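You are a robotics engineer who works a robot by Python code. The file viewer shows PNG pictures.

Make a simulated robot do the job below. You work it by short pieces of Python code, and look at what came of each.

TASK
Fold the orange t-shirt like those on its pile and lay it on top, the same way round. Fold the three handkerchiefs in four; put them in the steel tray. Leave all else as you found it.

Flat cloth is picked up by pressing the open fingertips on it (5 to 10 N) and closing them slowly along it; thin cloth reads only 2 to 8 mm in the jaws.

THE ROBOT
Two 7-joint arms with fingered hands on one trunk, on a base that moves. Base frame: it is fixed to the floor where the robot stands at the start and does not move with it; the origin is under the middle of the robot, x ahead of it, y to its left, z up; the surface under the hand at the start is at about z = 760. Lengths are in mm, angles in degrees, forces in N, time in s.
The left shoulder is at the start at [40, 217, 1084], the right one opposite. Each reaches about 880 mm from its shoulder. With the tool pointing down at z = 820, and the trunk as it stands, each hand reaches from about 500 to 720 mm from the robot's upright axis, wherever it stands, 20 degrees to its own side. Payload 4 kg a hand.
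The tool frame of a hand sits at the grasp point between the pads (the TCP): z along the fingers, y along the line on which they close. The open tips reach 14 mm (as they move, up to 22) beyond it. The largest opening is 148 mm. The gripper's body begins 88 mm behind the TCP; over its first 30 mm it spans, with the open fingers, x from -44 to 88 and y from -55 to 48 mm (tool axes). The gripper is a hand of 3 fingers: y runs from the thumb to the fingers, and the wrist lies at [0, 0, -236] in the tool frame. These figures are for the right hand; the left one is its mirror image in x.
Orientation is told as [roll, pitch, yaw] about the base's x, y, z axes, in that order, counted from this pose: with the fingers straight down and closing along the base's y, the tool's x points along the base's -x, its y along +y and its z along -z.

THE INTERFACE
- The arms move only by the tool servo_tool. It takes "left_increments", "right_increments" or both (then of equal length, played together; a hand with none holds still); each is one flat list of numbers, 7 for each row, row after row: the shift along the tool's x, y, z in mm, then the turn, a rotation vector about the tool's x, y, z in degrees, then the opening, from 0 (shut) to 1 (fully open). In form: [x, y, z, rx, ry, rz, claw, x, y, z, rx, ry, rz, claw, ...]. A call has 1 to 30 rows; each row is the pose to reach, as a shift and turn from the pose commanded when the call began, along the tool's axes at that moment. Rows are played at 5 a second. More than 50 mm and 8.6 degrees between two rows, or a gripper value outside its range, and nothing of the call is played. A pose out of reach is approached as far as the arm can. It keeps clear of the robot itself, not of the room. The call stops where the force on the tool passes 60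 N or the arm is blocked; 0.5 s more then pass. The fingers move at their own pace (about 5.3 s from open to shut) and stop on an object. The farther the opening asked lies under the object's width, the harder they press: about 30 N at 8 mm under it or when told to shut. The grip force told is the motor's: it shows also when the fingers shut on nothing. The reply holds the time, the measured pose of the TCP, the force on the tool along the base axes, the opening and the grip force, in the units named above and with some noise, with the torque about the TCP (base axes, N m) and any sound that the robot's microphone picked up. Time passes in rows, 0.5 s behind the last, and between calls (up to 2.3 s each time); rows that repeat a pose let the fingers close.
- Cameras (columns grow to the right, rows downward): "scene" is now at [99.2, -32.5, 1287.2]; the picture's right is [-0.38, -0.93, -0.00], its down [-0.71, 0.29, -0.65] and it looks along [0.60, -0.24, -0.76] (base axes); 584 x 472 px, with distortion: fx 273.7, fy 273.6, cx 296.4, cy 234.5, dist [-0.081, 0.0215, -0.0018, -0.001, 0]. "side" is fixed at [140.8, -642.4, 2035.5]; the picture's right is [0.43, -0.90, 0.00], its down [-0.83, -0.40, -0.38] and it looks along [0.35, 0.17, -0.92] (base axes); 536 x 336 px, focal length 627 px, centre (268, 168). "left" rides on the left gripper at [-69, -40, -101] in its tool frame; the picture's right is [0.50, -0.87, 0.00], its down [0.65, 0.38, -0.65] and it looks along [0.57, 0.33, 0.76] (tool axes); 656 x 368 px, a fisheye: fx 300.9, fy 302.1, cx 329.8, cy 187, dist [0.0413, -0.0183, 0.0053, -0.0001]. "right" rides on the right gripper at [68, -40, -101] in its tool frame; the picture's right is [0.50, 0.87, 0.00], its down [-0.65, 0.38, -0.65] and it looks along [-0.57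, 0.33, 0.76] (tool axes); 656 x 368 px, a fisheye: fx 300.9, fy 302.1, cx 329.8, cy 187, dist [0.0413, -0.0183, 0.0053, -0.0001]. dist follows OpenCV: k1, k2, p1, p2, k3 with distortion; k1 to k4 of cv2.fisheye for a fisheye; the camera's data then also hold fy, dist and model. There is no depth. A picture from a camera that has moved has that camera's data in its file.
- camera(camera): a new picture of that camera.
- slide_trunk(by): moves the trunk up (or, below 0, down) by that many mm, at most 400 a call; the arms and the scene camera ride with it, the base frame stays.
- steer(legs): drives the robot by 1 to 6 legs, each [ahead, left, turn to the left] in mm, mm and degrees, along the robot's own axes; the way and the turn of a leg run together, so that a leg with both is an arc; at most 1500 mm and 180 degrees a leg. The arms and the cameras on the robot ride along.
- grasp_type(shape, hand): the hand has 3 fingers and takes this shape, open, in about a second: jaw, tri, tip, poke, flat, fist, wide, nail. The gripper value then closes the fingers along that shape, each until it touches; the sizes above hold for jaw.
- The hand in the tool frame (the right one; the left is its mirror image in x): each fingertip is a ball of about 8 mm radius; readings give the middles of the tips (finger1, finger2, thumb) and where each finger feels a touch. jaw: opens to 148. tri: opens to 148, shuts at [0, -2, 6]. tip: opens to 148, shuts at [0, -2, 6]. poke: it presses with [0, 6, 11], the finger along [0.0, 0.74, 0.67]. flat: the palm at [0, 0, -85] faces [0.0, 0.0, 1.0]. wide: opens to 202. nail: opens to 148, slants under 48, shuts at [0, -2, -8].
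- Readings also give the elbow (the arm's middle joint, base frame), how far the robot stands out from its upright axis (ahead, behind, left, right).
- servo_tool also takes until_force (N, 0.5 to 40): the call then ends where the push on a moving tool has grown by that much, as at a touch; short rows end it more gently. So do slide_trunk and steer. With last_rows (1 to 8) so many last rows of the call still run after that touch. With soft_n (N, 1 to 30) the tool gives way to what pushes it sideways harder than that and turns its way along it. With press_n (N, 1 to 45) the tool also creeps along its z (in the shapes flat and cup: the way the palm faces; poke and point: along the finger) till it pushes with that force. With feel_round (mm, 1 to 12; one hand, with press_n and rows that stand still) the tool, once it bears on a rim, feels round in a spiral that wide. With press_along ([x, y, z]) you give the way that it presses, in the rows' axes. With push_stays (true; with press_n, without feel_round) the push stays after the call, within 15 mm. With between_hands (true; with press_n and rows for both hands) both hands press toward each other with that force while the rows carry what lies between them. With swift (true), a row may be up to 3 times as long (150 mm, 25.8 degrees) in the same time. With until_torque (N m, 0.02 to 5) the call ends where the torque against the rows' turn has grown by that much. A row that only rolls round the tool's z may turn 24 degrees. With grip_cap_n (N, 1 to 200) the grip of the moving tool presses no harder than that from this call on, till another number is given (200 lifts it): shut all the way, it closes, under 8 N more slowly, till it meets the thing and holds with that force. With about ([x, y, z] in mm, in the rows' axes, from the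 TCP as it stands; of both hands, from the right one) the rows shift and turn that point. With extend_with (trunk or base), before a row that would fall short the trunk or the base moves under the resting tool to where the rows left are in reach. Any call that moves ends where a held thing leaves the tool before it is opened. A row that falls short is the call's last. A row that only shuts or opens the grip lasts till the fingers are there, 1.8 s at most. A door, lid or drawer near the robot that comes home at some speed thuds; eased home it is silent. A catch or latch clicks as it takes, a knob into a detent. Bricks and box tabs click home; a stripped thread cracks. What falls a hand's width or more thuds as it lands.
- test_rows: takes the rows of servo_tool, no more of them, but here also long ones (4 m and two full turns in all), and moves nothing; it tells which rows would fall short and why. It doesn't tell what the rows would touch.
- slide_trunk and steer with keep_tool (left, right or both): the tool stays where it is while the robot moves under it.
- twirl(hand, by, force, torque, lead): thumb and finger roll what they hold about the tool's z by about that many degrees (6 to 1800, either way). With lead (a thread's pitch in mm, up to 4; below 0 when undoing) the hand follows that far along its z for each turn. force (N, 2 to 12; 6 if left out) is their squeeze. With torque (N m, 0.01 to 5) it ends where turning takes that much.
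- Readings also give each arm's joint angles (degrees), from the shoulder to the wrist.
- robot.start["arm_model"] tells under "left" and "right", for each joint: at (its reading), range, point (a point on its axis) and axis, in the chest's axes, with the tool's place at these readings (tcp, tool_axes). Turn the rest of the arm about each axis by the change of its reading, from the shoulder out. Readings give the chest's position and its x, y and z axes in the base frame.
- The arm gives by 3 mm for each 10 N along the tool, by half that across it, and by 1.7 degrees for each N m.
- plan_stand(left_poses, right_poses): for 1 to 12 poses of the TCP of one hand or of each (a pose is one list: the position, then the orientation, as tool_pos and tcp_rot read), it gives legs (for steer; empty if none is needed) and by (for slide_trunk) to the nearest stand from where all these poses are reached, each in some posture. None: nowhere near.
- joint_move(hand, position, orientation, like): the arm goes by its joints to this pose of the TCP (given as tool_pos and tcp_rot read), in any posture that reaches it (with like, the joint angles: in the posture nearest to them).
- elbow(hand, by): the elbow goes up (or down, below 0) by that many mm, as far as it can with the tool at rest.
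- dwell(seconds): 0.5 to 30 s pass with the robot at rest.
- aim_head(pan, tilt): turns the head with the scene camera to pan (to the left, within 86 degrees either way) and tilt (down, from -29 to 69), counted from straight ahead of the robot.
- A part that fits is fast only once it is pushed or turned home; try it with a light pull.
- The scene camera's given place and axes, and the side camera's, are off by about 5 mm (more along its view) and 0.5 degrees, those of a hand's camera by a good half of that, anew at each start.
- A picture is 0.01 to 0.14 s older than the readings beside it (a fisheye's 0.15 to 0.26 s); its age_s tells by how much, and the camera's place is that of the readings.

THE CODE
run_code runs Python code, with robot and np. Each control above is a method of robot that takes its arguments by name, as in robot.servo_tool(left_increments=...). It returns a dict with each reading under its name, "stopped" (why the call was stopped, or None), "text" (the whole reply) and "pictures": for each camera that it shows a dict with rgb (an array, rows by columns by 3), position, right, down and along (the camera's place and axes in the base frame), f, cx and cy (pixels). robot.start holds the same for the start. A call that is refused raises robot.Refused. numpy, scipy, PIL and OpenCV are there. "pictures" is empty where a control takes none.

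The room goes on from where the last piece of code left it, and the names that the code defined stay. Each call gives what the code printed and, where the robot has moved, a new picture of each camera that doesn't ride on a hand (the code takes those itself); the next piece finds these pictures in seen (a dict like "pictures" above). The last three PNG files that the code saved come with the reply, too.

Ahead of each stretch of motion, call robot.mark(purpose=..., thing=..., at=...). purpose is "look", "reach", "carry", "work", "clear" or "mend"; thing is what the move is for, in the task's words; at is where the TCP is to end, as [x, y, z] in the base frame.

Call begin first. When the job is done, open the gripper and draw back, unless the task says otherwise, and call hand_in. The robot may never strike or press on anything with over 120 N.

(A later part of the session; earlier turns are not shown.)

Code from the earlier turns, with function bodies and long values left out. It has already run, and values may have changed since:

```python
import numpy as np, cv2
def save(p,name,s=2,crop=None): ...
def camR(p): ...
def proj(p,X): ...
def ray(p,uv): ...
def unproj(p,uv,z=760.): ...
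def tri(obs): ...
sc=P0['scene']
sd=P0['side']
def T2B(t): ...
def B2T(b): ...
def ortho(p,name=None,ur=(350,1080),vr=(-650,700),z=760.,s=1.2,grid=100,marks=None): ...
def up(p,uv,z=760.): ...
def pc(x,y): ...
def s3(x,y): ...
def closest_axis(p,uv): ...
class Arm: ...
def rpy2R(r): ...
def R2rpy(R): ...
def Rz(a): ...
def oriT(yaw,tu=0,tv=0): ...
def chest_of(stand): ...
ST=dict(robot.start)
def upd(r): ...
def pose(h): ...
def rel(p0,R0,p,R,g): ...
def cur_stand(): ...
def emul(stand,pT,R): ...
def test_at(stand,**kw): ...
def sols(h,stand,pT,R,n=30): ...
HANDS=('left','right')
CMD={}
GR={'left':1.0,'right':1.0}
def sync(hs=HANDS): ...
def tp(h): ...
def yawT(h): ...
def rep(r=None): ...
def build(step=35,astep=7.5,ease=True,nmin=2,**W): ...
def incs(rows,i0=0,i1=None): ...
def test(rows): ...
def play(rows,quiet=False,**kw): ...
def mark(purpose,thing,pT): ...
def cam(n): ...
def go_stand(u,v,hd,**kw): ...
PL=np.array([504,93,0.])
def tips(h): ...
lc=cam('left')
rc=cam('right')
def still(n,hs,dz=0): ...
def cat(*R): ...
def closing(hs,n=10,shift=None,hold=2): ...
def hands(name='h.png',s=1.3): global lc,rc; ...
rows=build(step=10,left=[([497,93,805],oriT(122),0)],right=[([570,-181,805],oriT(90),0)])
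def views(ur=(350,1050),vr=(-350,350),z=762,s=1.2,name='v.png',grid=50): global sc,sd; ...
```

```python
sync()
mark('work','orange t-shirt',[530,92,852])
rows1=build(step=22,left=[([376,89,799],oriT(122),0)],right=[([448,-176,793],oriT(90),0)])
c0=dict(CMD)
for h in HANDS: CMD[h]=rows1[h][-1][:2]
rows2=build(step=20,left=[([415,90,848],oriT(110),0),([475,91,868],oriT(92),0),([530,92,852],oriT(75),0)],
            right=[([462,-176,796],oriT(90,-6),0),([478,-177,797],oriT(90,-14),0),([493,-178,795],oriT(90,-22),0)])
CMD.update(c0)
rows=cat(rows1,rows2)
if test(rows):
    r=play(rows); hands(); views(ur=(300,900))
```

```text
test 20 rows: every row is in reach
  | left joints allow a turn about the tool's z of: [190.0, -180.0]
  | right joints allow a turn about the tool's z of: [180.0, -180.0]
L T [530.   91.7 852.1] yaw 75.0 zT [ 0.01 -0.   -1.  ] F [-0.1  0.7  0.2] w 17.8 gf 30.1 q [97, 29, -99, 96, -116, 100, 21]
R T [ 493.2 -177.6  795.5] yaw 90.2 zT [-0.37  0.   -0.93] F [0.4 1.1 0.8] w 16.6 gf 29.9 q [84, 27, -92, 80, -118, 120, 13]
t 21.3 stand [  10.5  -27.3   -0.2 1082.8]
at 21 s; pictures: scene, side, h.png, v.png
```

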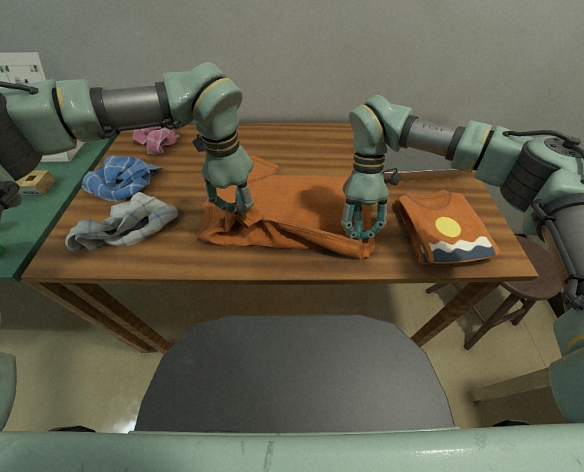

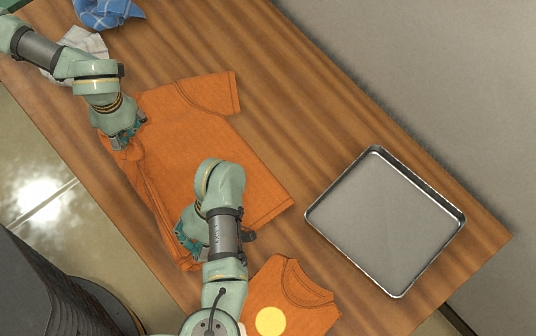

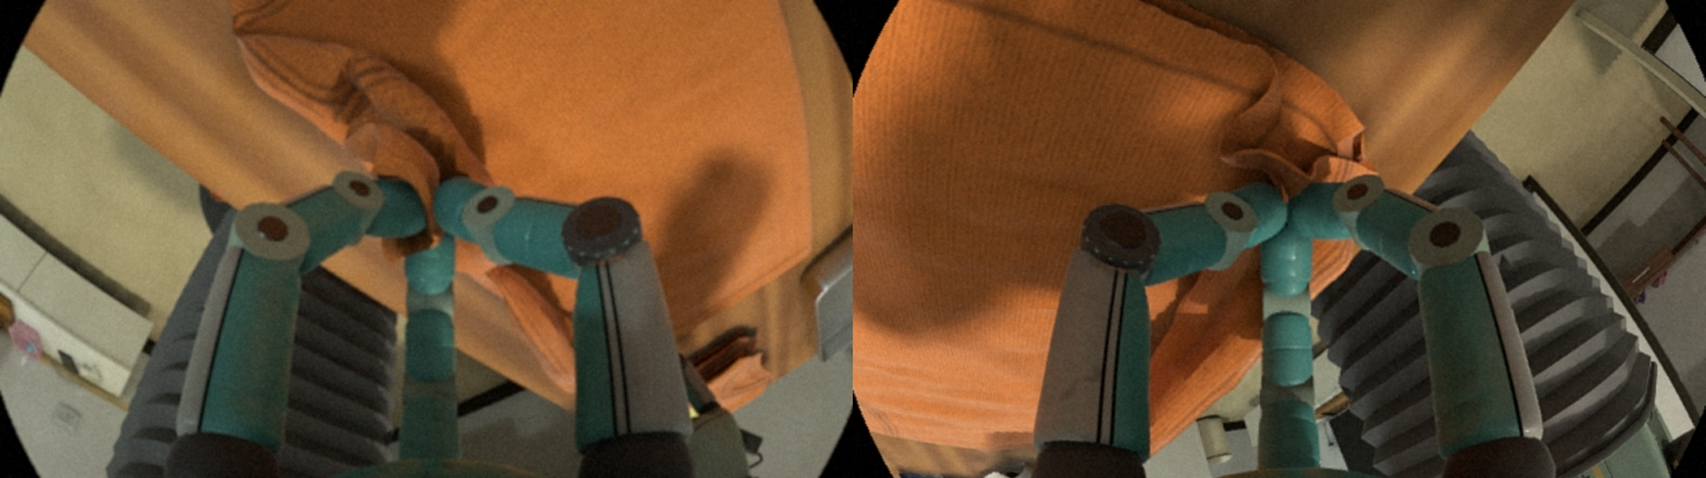

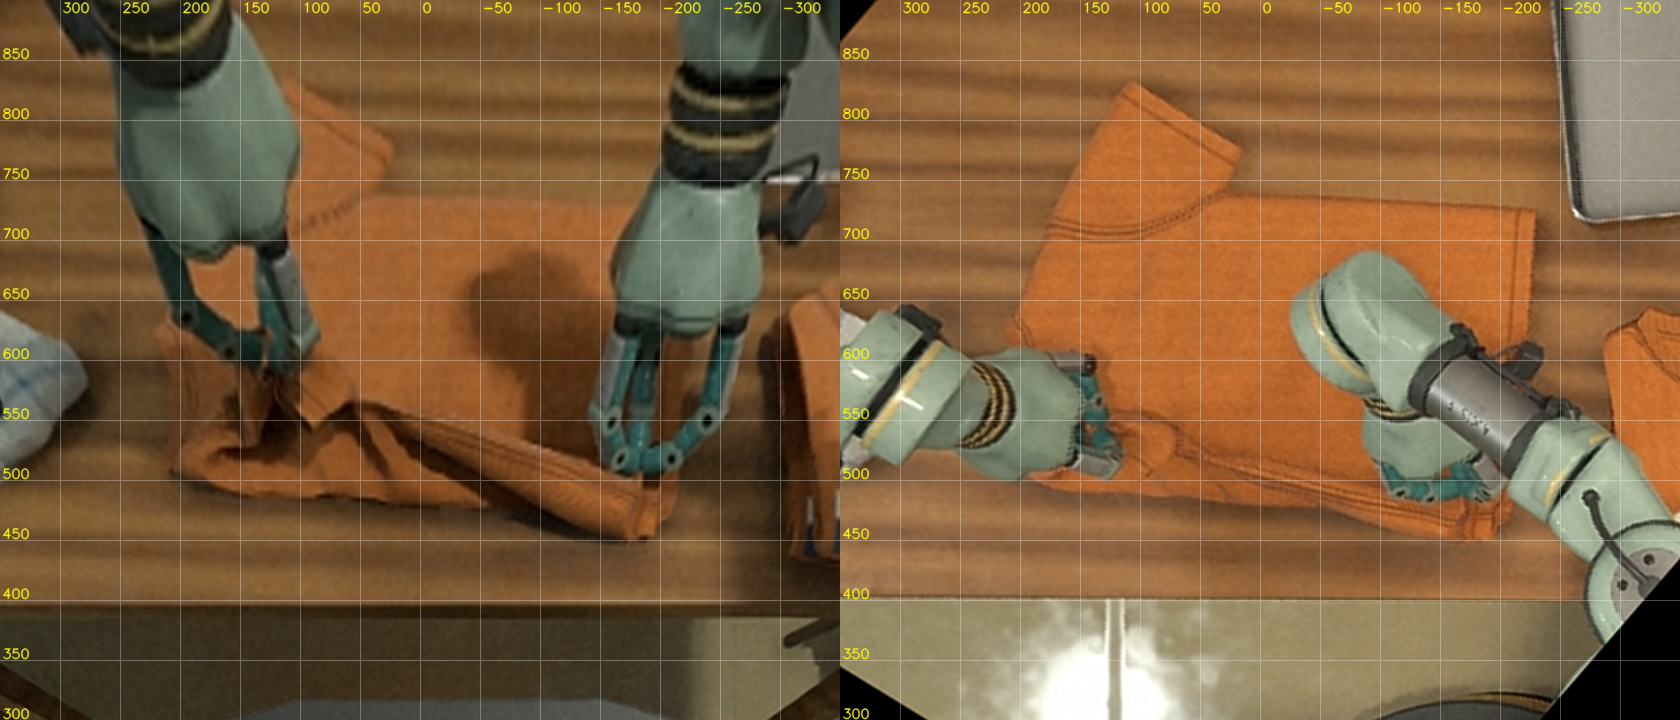

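```python
a=ortho(rc,None,ur=(400,650),vr=(-280,0),z=764,s=3,grid=50)
b=ortho(lc,None,ur=(400,650),vr=(-20,260),z=764,s=3,grid=50)
save(np.hstack([b,a]),'a.png',1)
save(sc,'b.png',7,(185,190,395,275))
```

```text
at 21 s; pictures: a.png, b.png
```

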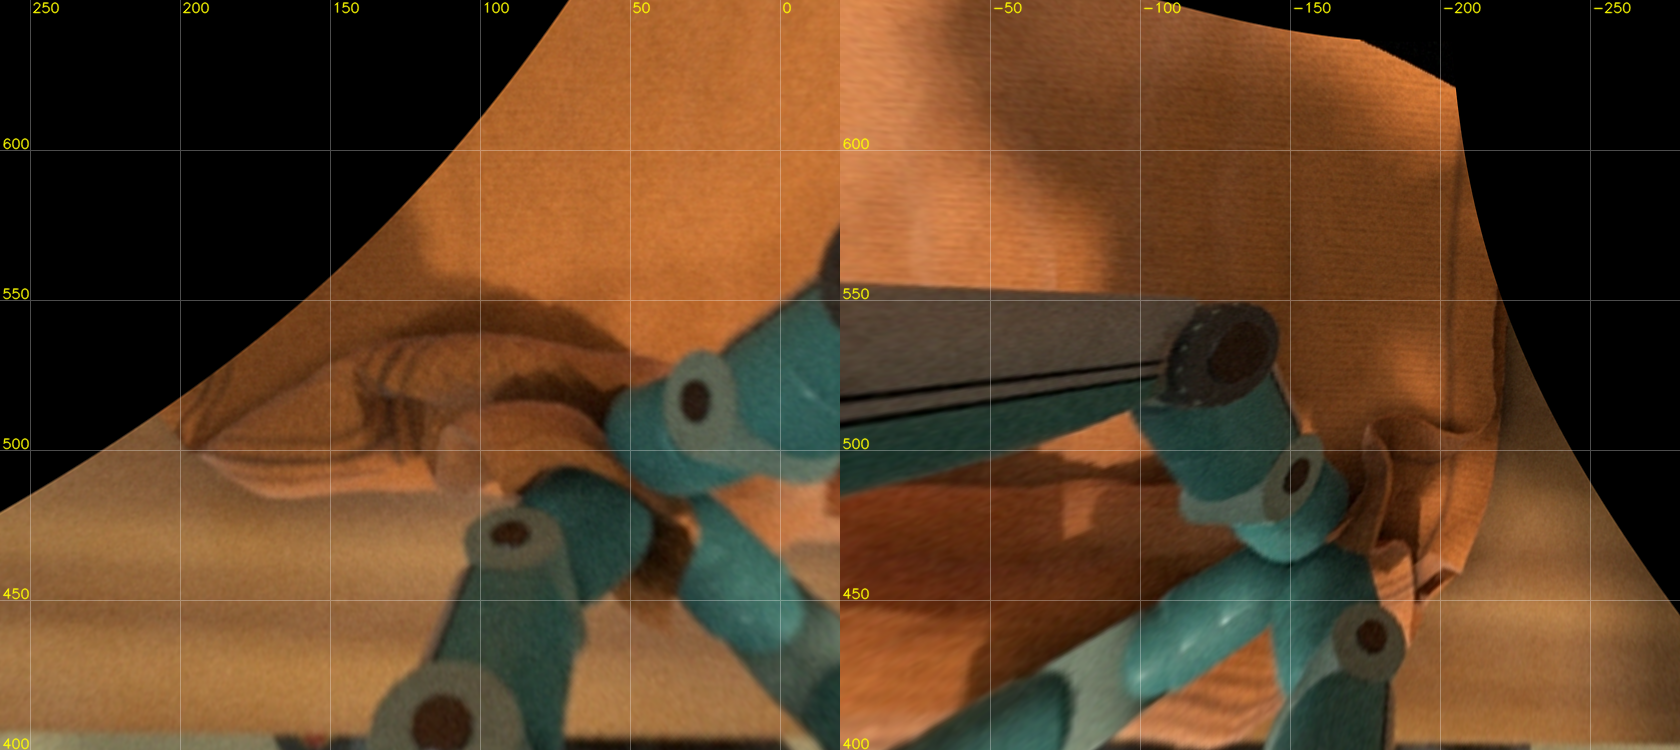

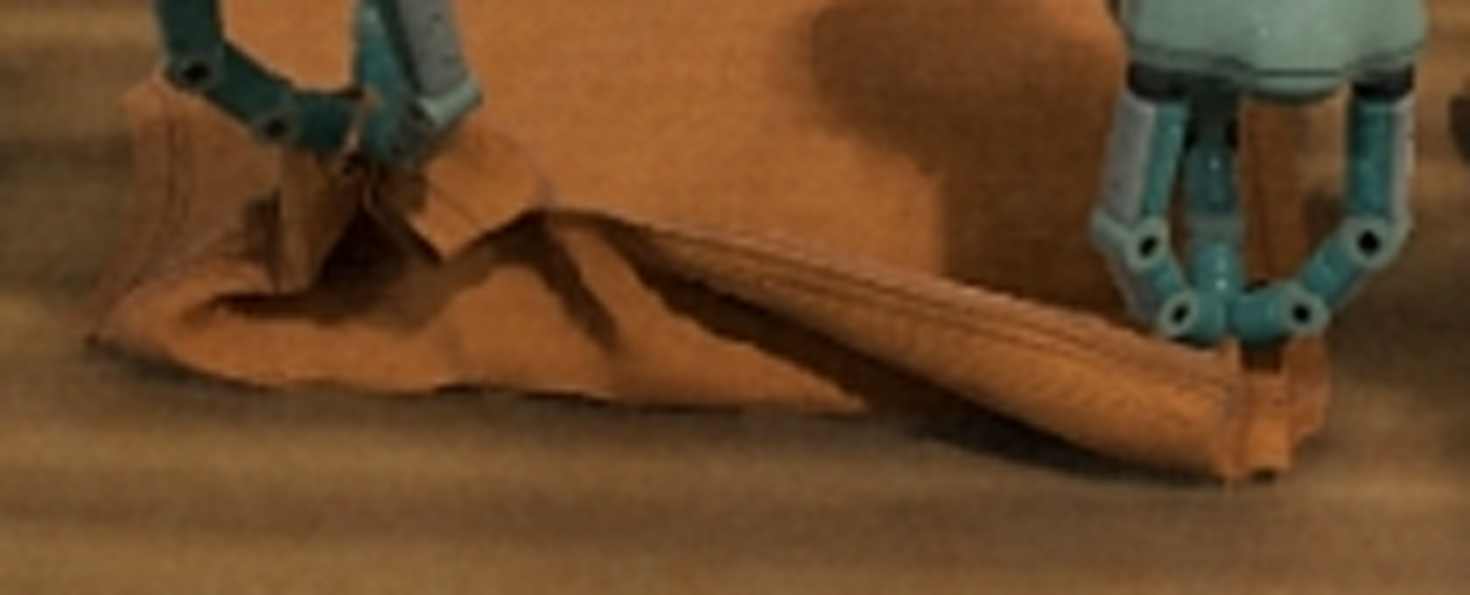

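```python
mark('mend','orange t-shirt',[455,-190,805])
rows=build(step=12,right=[([474,-182,786],oriT(90,0),0),([472,-183,788],oriT(90,0),0.24),([455,-190,806],oriT(90,0),0.24)])
r=play(rows); hands(); 
sc=cam('scene')
a=ortho(rc,None,ur=(370,570),vr=(-280,-60),z=764,s=3.5,grid=50,marks=tips('right'))
b=ortho(sc,None,ur=(370,570),vr=(-280,-60),z=764,s=3.5,grid=50,marks=tips('right'))
save(np.hstack([a,b]),'a.png',1)
```

```text
| right joints allow a turn about the tool's z of: [160.0, -220.0]
L T [530.1  91.7 852.6] yaw 75.1 zT [ 0.   -0.01 -1.  ] F [-0.3  0.1  0.3] w 17.8 gf 30.2 q [97, 28, -99, 96, -116, 100, 21]
R T [ 454.6 -190.1  806.7] yaw 90.2 zT [ 0.  0. -1.] F [0.2 0.4 0. ] w 35.0 gf 0.1 q [82, 39, -87, 115, -132, 110, 40]
t 25.1 stand [  10.5  -27.3   -0.2 1082.8]
at 25 s; pictures: scene, side, h.png, a.png
```

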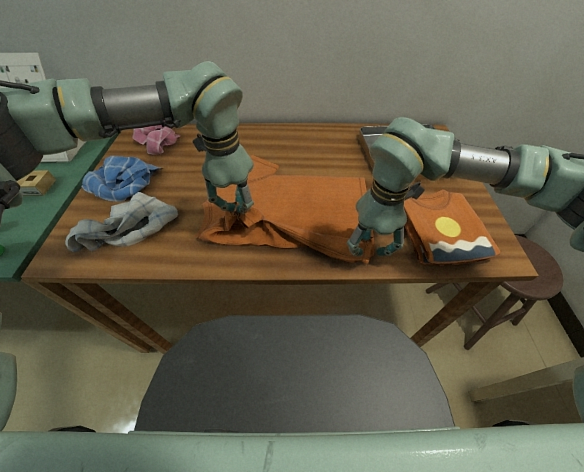

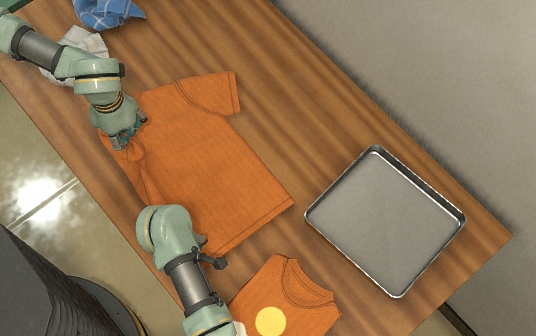

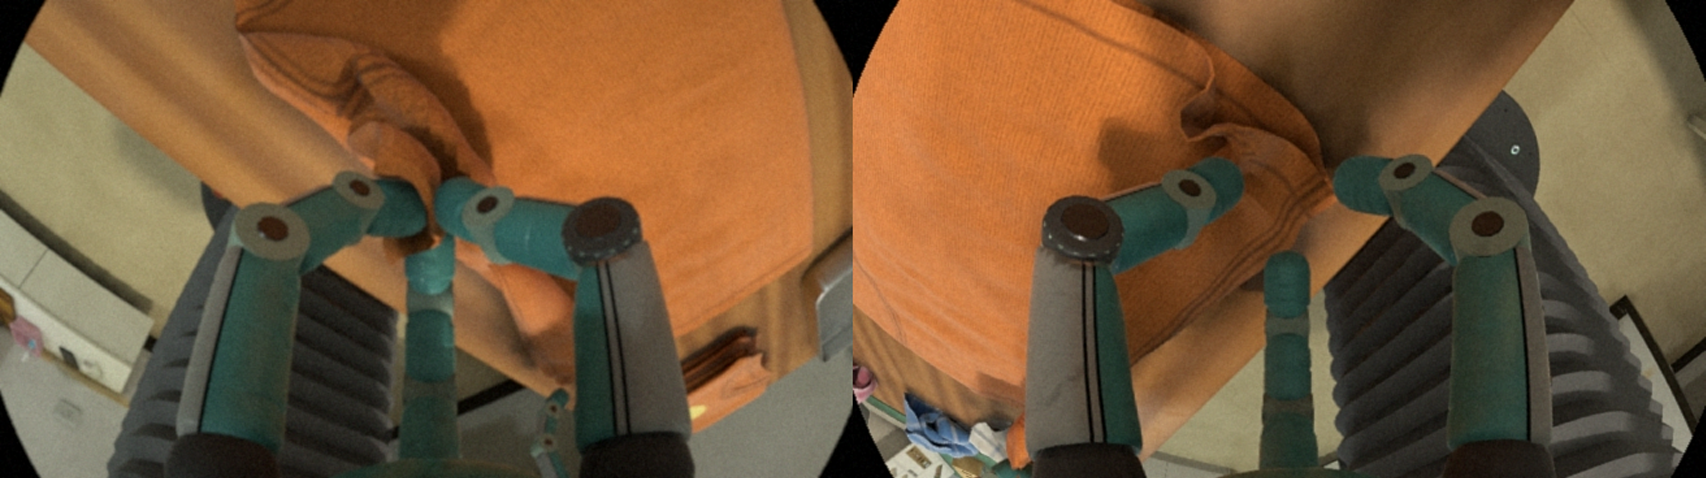

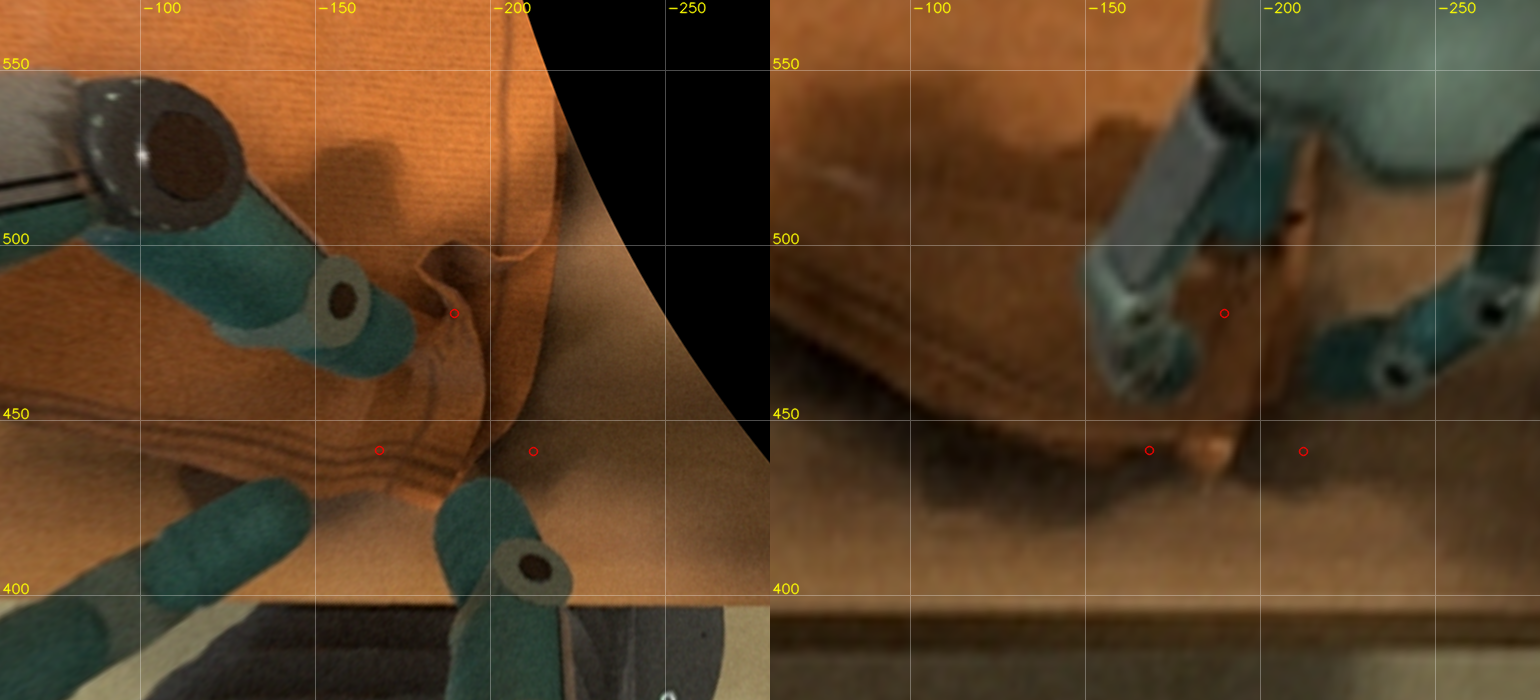

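```python
def pinch(T,press=7,n=None,shift=None,zs=785,quiet=False,pre=None):
    """T[h]=(u,v,yaw[,zs]); flows down to zs, presses, closes"""
    W={h:([] if pre is None else pre[h])+[([t[0],t[1],t[3] if len(t)>3 else zs],oriT(t[2]),GR[h] if pre is None else pre[h][-1][2])] for h,t in T.items()}
    rows=build(step=16,**W); r=play(rows,quiet=True)
    if r['stopped']: rep(r); return r
    hs=list(T); g=max(GR[h] for h in hs); n=n or max(4,int(round(g/0.035)))
    cl=closing(hs,n,shift,hold=1)
    r=play(cat(still(4,hs),cl),press_n=press,quiet=True)
    for h in hs:
        CMD[h]=(CMD[h][0]-[0,0,0.45*max(0,ST[h+'_wrist_force'][2])],CMD[h][1])
    if not quiet: rep(r)
    return r
mark('mend','orange t-shirt',[436,-172,776])
r=pinch({'right':(436,-172,90)},pre={'right':[([437,-173,800],oriT(90),0.24)]})
print(tips('right').round(1),ST['right_fingertips'])
hands()
```

```text
| left_mean force: [-0.21, 0.14, 0.28]
  | right_mean force: [0.41, -1.13, 4.88]
  | right joints allow a turn about the tool's z of: [150.0, -240.0]
L T [529.9  91.9 852.7] yaw 75.1 zT [ 0.   -0.01 -1.  ] F [-0.5 -0.1  0.6] w 17.8 gf 29.9 q [97, 28, -99, 96, -116, 100, 21]
R T [ 436.7 -171.6  771.7] yaw 90.1 zT [ 0.  0. -1.] F [ 1.2 -0.9  6.9] w 18.8 gf 29.9 q [77, 37, -88, 117, -137, 109, 45]
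t 30.5 stand [  10.5  -27.3   -0.2 1082.4]
[[ 431.7 -177.4  771. ]
 [ 431.7 -164.6  769.3]
 [ 445.8 -172.   770.4]] [[5.8, 5.0, 0.7], [-7.0, 5.0, 2.4], [0.4, -9.1, 1.3]]
at 31 s; pictures: scene, side, h.png
```

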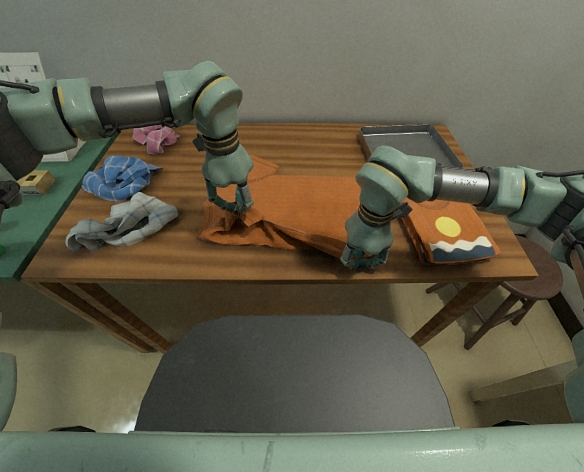

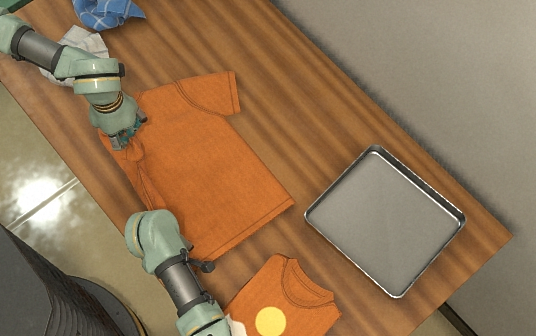

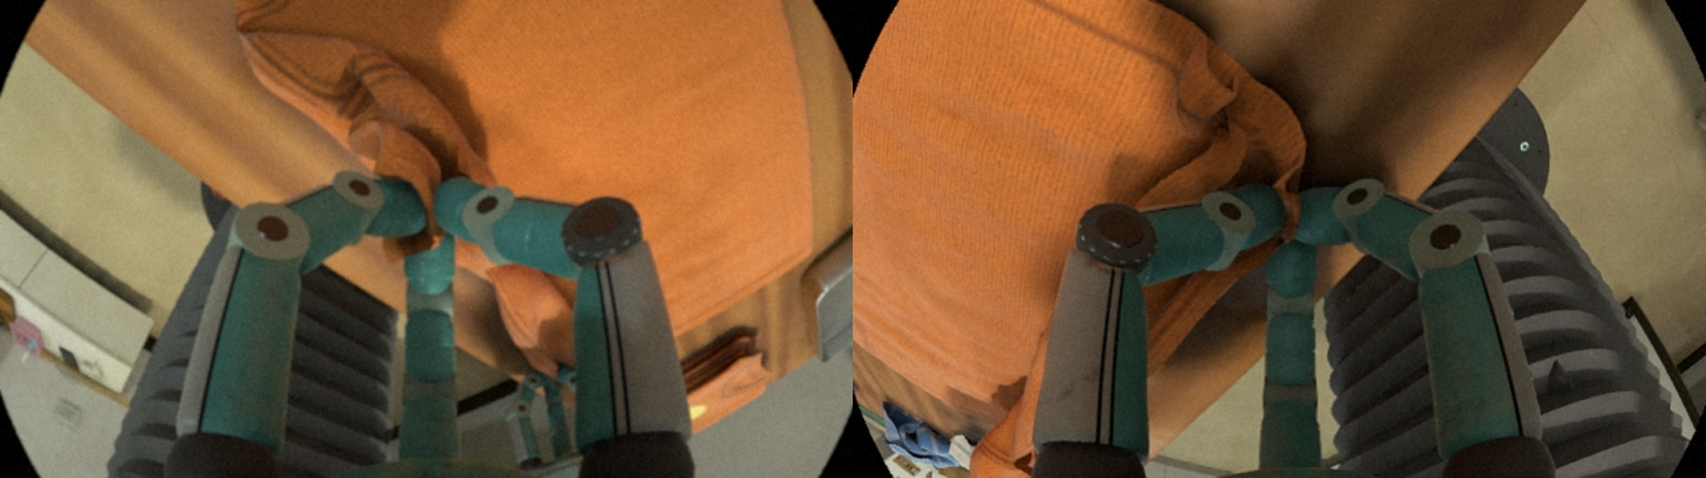

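```python
mark('work','orange t-shirt',[534,-200,795])
rows=build(step=16,left=[([535,92,860],oriT(75),0),([552,92,862],oriT(70),0),([580,90,845],oriT(64),0),([606,88,812],oriT(58),0)],
           right=[([438,-180,808],oriT(90,0),0),([470,-190,830],oriT(90,-6),0),([508,-197,820],oriT(90,-14),0),([534,-200,795],oriT(90,-20),0)])
if test(rows):
    r=play(rows); hands(); views(ur=(350,850))
```

```text
test 13 rows: every row is in reach
  | left joints allow a turn about the tool's z of: [160.0, -200.0]
  | right joints allow a turn about the tool's z of: [190.0, -180.0]
L T [606.2  87.6 812.7] yaw 58.2 zT [ 0.   -0.01 -1.  ] F [-0.7  0.7  0.1] w 17.8 gf 29.7 q [93, 20, -102, 73, -112, 95, -9]
R T [ 533.2 -200.7  795. ] yaw 90.1 zT [-0.35  0.   -0.94] F [0.9 1.9 0.7] w 18.5 gf 30.0 q [86, 25, -95, 70, -117, 119, 4]
t 33.7 stand [  10.5  -27.3   -0.2 1082.3]
at 34 s; pictures: scene, side, h.png, v.png
```

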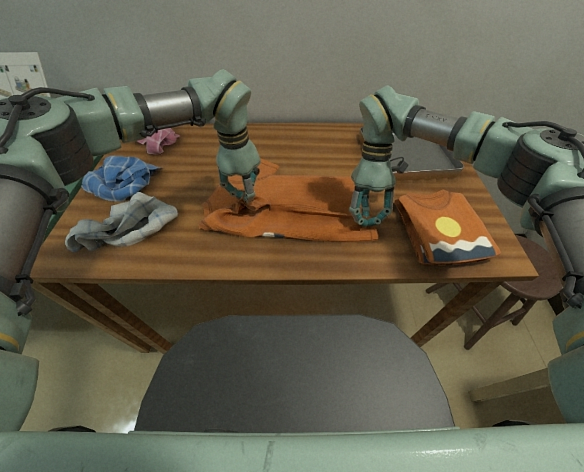

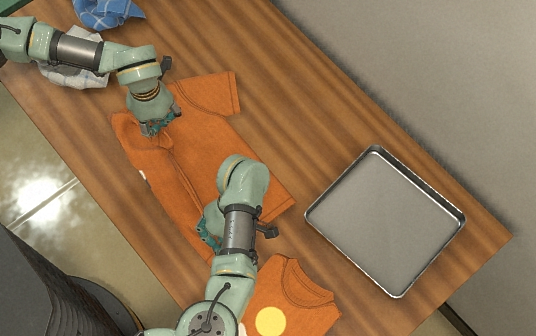

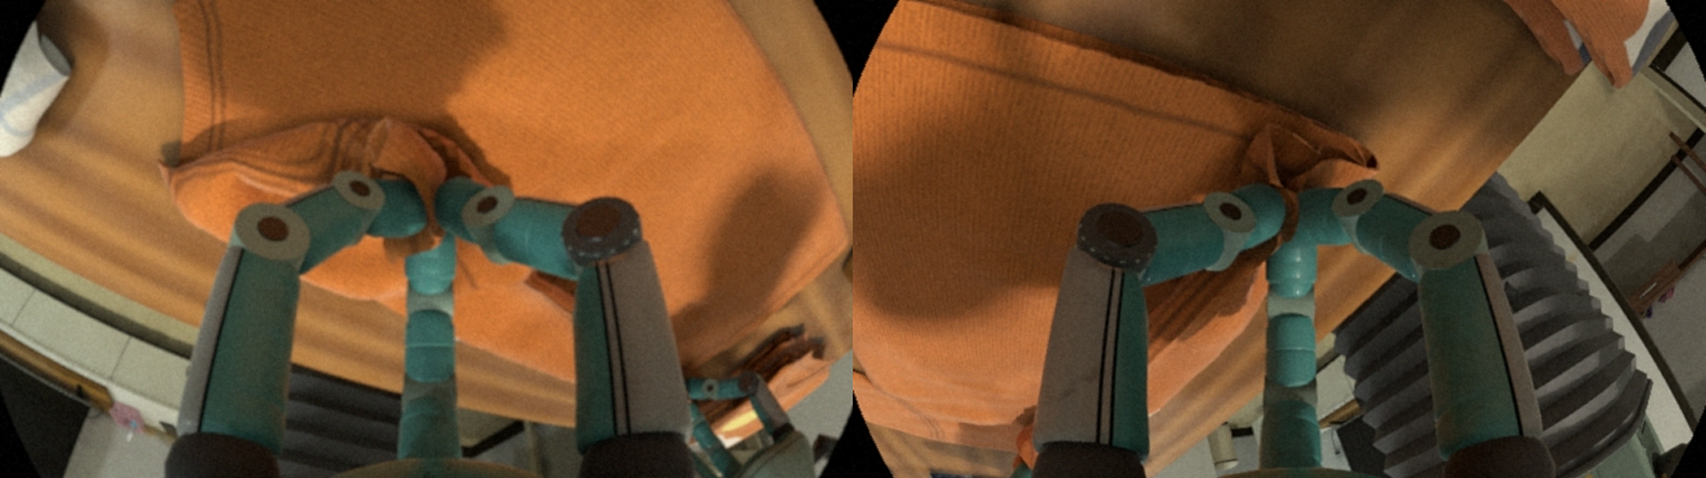

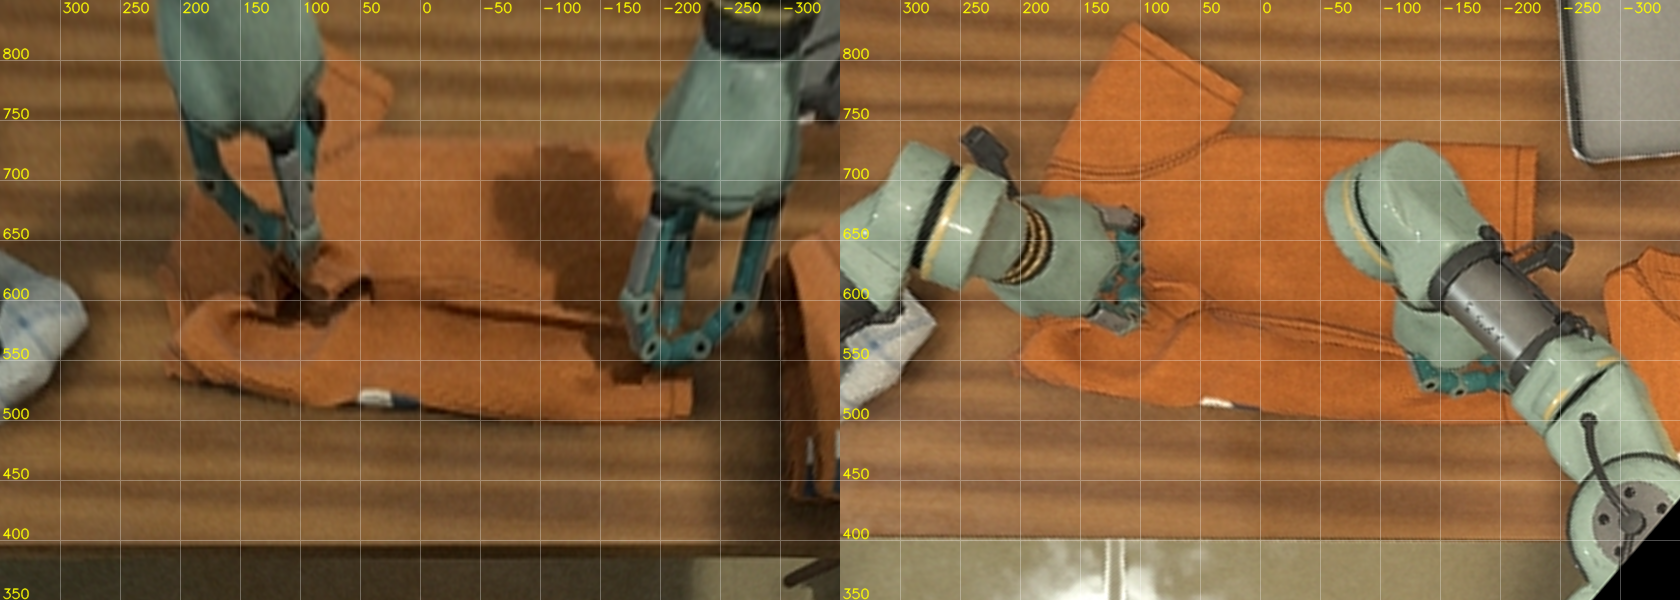

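```python
mark('mend','orange t-shirt',[482,95,852])
rows=build(step=16,left=[([560,90,853],oriT(72),0),([515,93,872],oriT(85),0),([482,95,852],oriT(92),0)],
           right=[([515,-200,812],oriT(90,-12),0),([492,-200,820],oriT(90,-5),0),([466,-200,800],oriT(90,0),0)])
if test(rows):
    r=play(rows); hands(); views(ur=(350,850))
```

```text
test 12 rows: every row is in reach
  | left joints allow a turn about the tool's z of: [220.0, -160.0]
  | right joints allow a turn about the tool's z of: [160.0, -220.0]
L T [481.9  94.9 852.3] yaw 92.0 zT [ 0.01 -0.   -1.  ] F [ 0.1 -0.6  0. ] w 17.8 gf 29.9 q [96, 32, -97, 108, -119, 102, 46]
R T [ 464.8 -200.6  800. ] yaw 90.0 zT [-0.01 -0.   -1.  ] F [ 0.5  0.1 -0.1] w 18.5 gf 30.1 q [82, 40, -88, 112, -132, 109, 37]
t 36.7 stand [  10.5  -27.3   -0.2 1082.3]
at 37 s; pictures: scene, side, h.png, v.png
```

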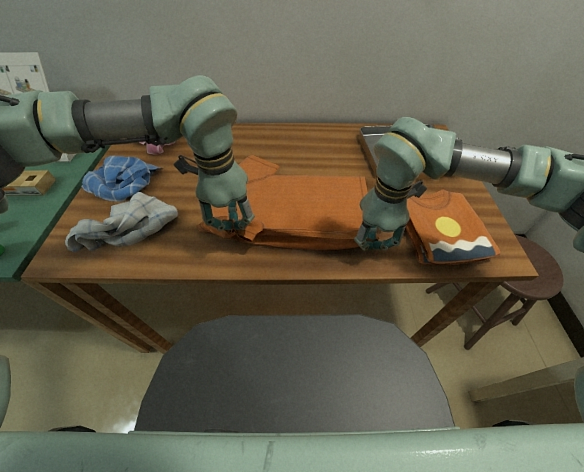

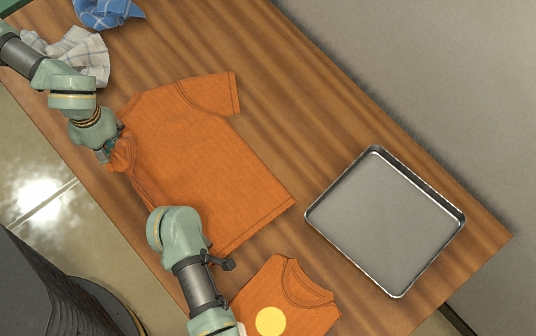

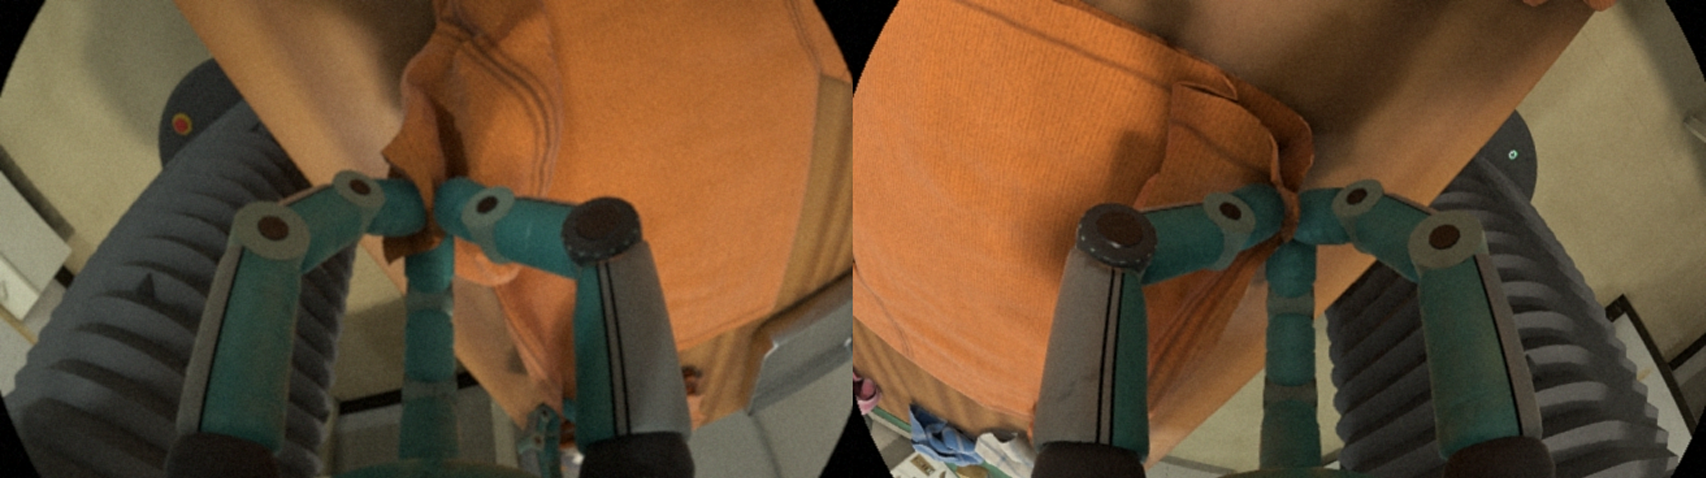

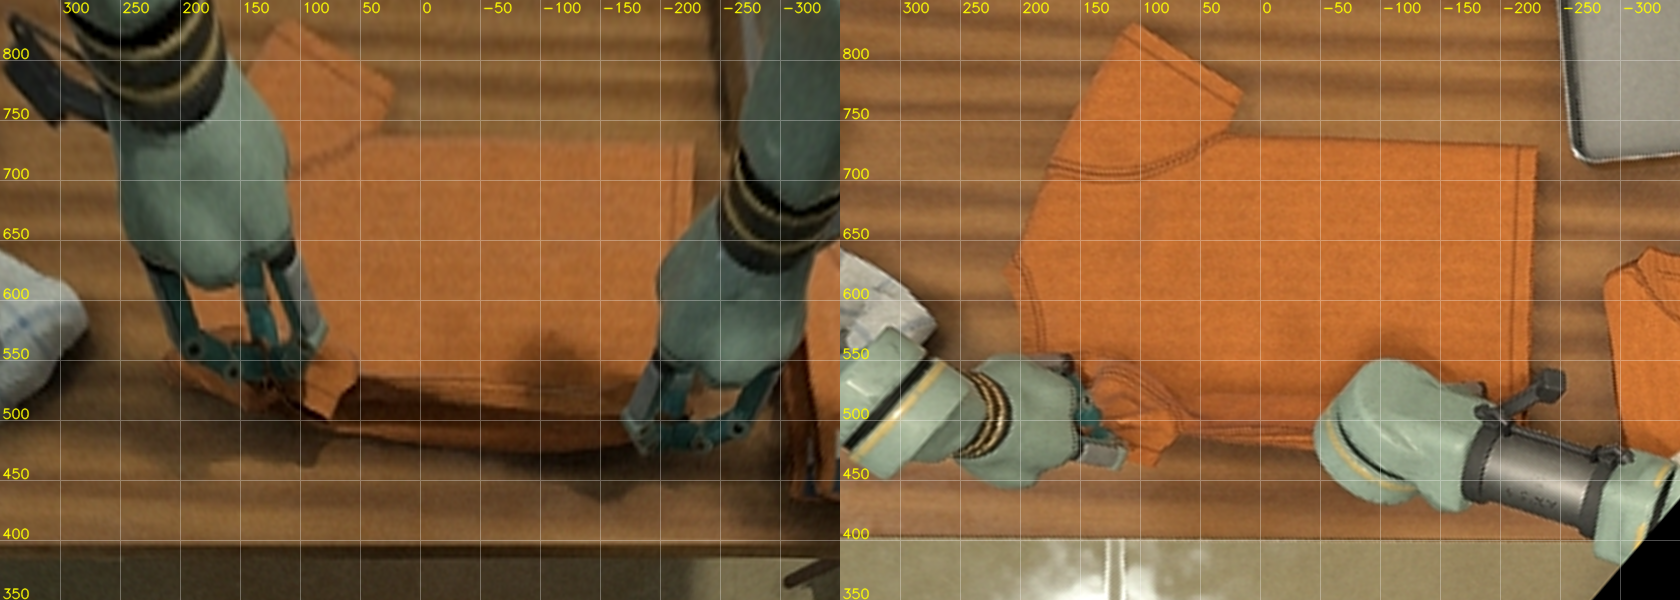

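```python
mark('mend','orange t-shirt',[420,108,815])
rows=build(step=16,left=[([448,102,838],oriT(100),0),([420,108,815],oriT(108),0)],
           right=[([463,-198,799],oriT(90),0),([460,-195,797],oriT(90,0),0)])
if test(rows):
    r=play(rows); hands(); views(ur=(350,850))
```

```text
test 7 rows: every row is in reach
  | left joints allow a turn about the tool's z of: [250.0, -130.0]
  | right joints allow a turn about the tool's z of: [160.0, -220.0]
L T [420.4 107.9 815. ] yaw 107.7 zT [ 0. -0. -1.] F [-0.3 -0.7  0.5] w 17.8 gf 30.2 q [89, 37, -95, 122, -126, 103, 71]
R T [ 458.9 -195.2  797.3] yaw 90.1 zT [-0.01 -0.   -1.  ] F [0.2 0.4 0.2] w 18.5 gf 29.6 q [82, 39, -88, 113, -132, 109, 39]
t 38.7 stand [  10.5  -27.3   -0.2 1082.3]
at 39 s; pictures: scene, side, h.png, v.png
```

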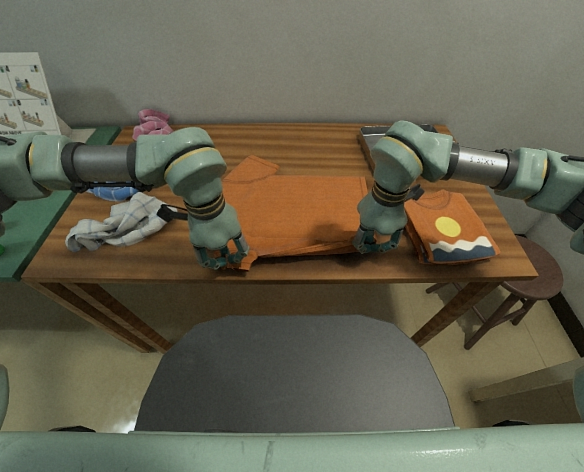

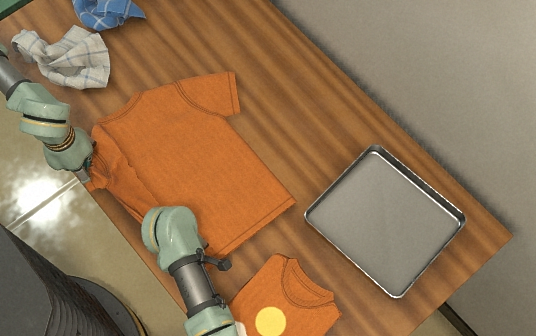

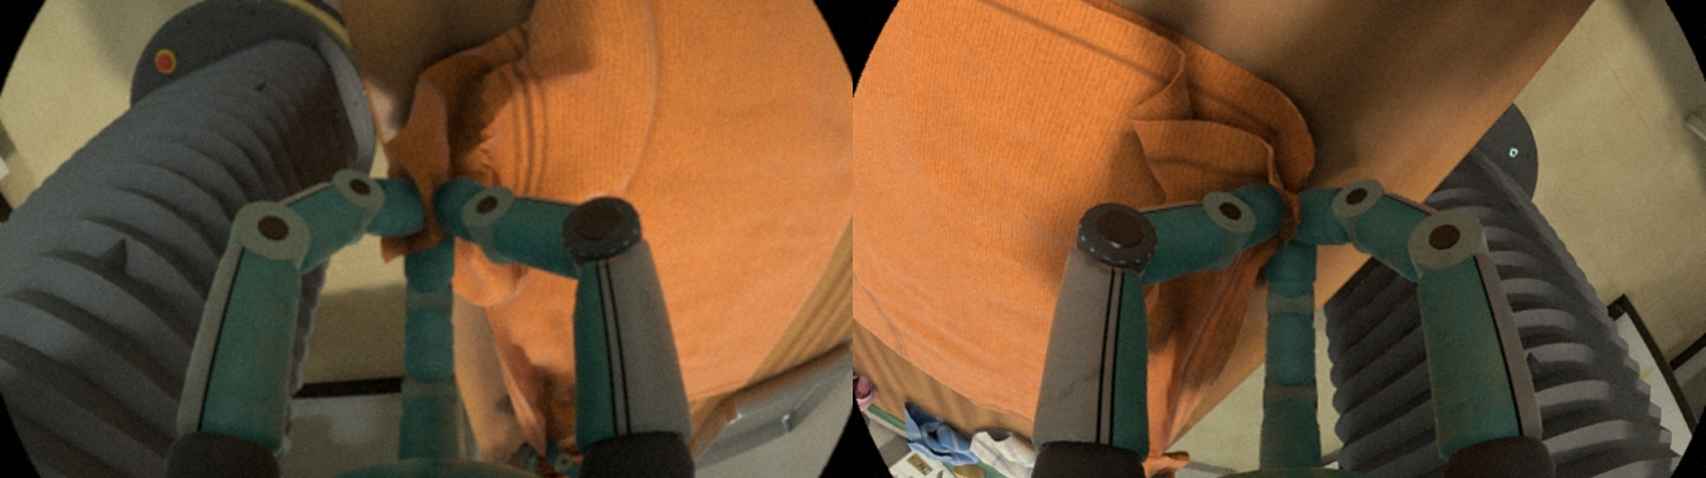

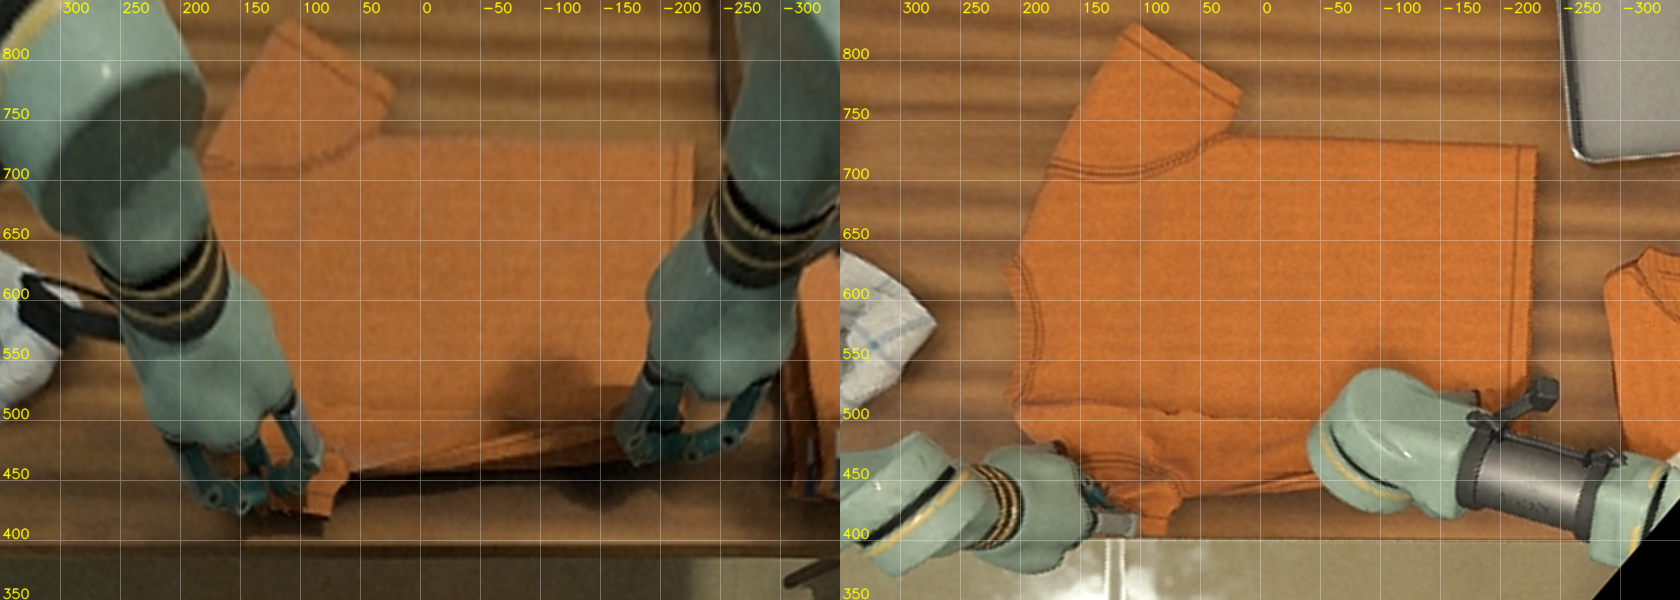

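```python
mark('work','orange t-shirt',[570,108,786])
rows=build(step=16,left=[([455,110,840],oriT(100),0),([492,110,846],oriT(92),0),([535,110,820],oriT(84),0),([570,108,786],oriT(76),0)],
           right=[([466,-196,799],oriT(90),0),([476,-197,799],oriT(90,-4),0),([490,-198,792],oriT(90,-9),0),([502,-198,783],oriT(90,-14),0)])
if test(rows):
    r=play(rows); hands(); views(ur=(350,850))
```

```text
test 14 rows: every row is in reach
  | left joints allow a turn about the tool's z of: [190.0, -180.0]
  | right joints allow a turn about the tool's z of: [180.0, -190.0]
L T [570.  107.6 786.9] yaw 75.9 zT [ 0.   -0.01 -1.  ] F [-1.5 -0.5  0.7] w 17.5 gf 29.9 q [90, 27, -101, 84, -117, 94, 15]
R T [ 500.7 -197.9  783.2] yaw 90.2 zT [-0.25  0.   -0.97] F [0.6 2.4 0.6] w 18.5 gf 29.4 q [83, 32, -92, 88, -121, 113, 19]
t 42.1 stand [  10.5  -27.3   -0.2 1082.3]
at 42 s; pictures: scene, side, h.png, v.png
```

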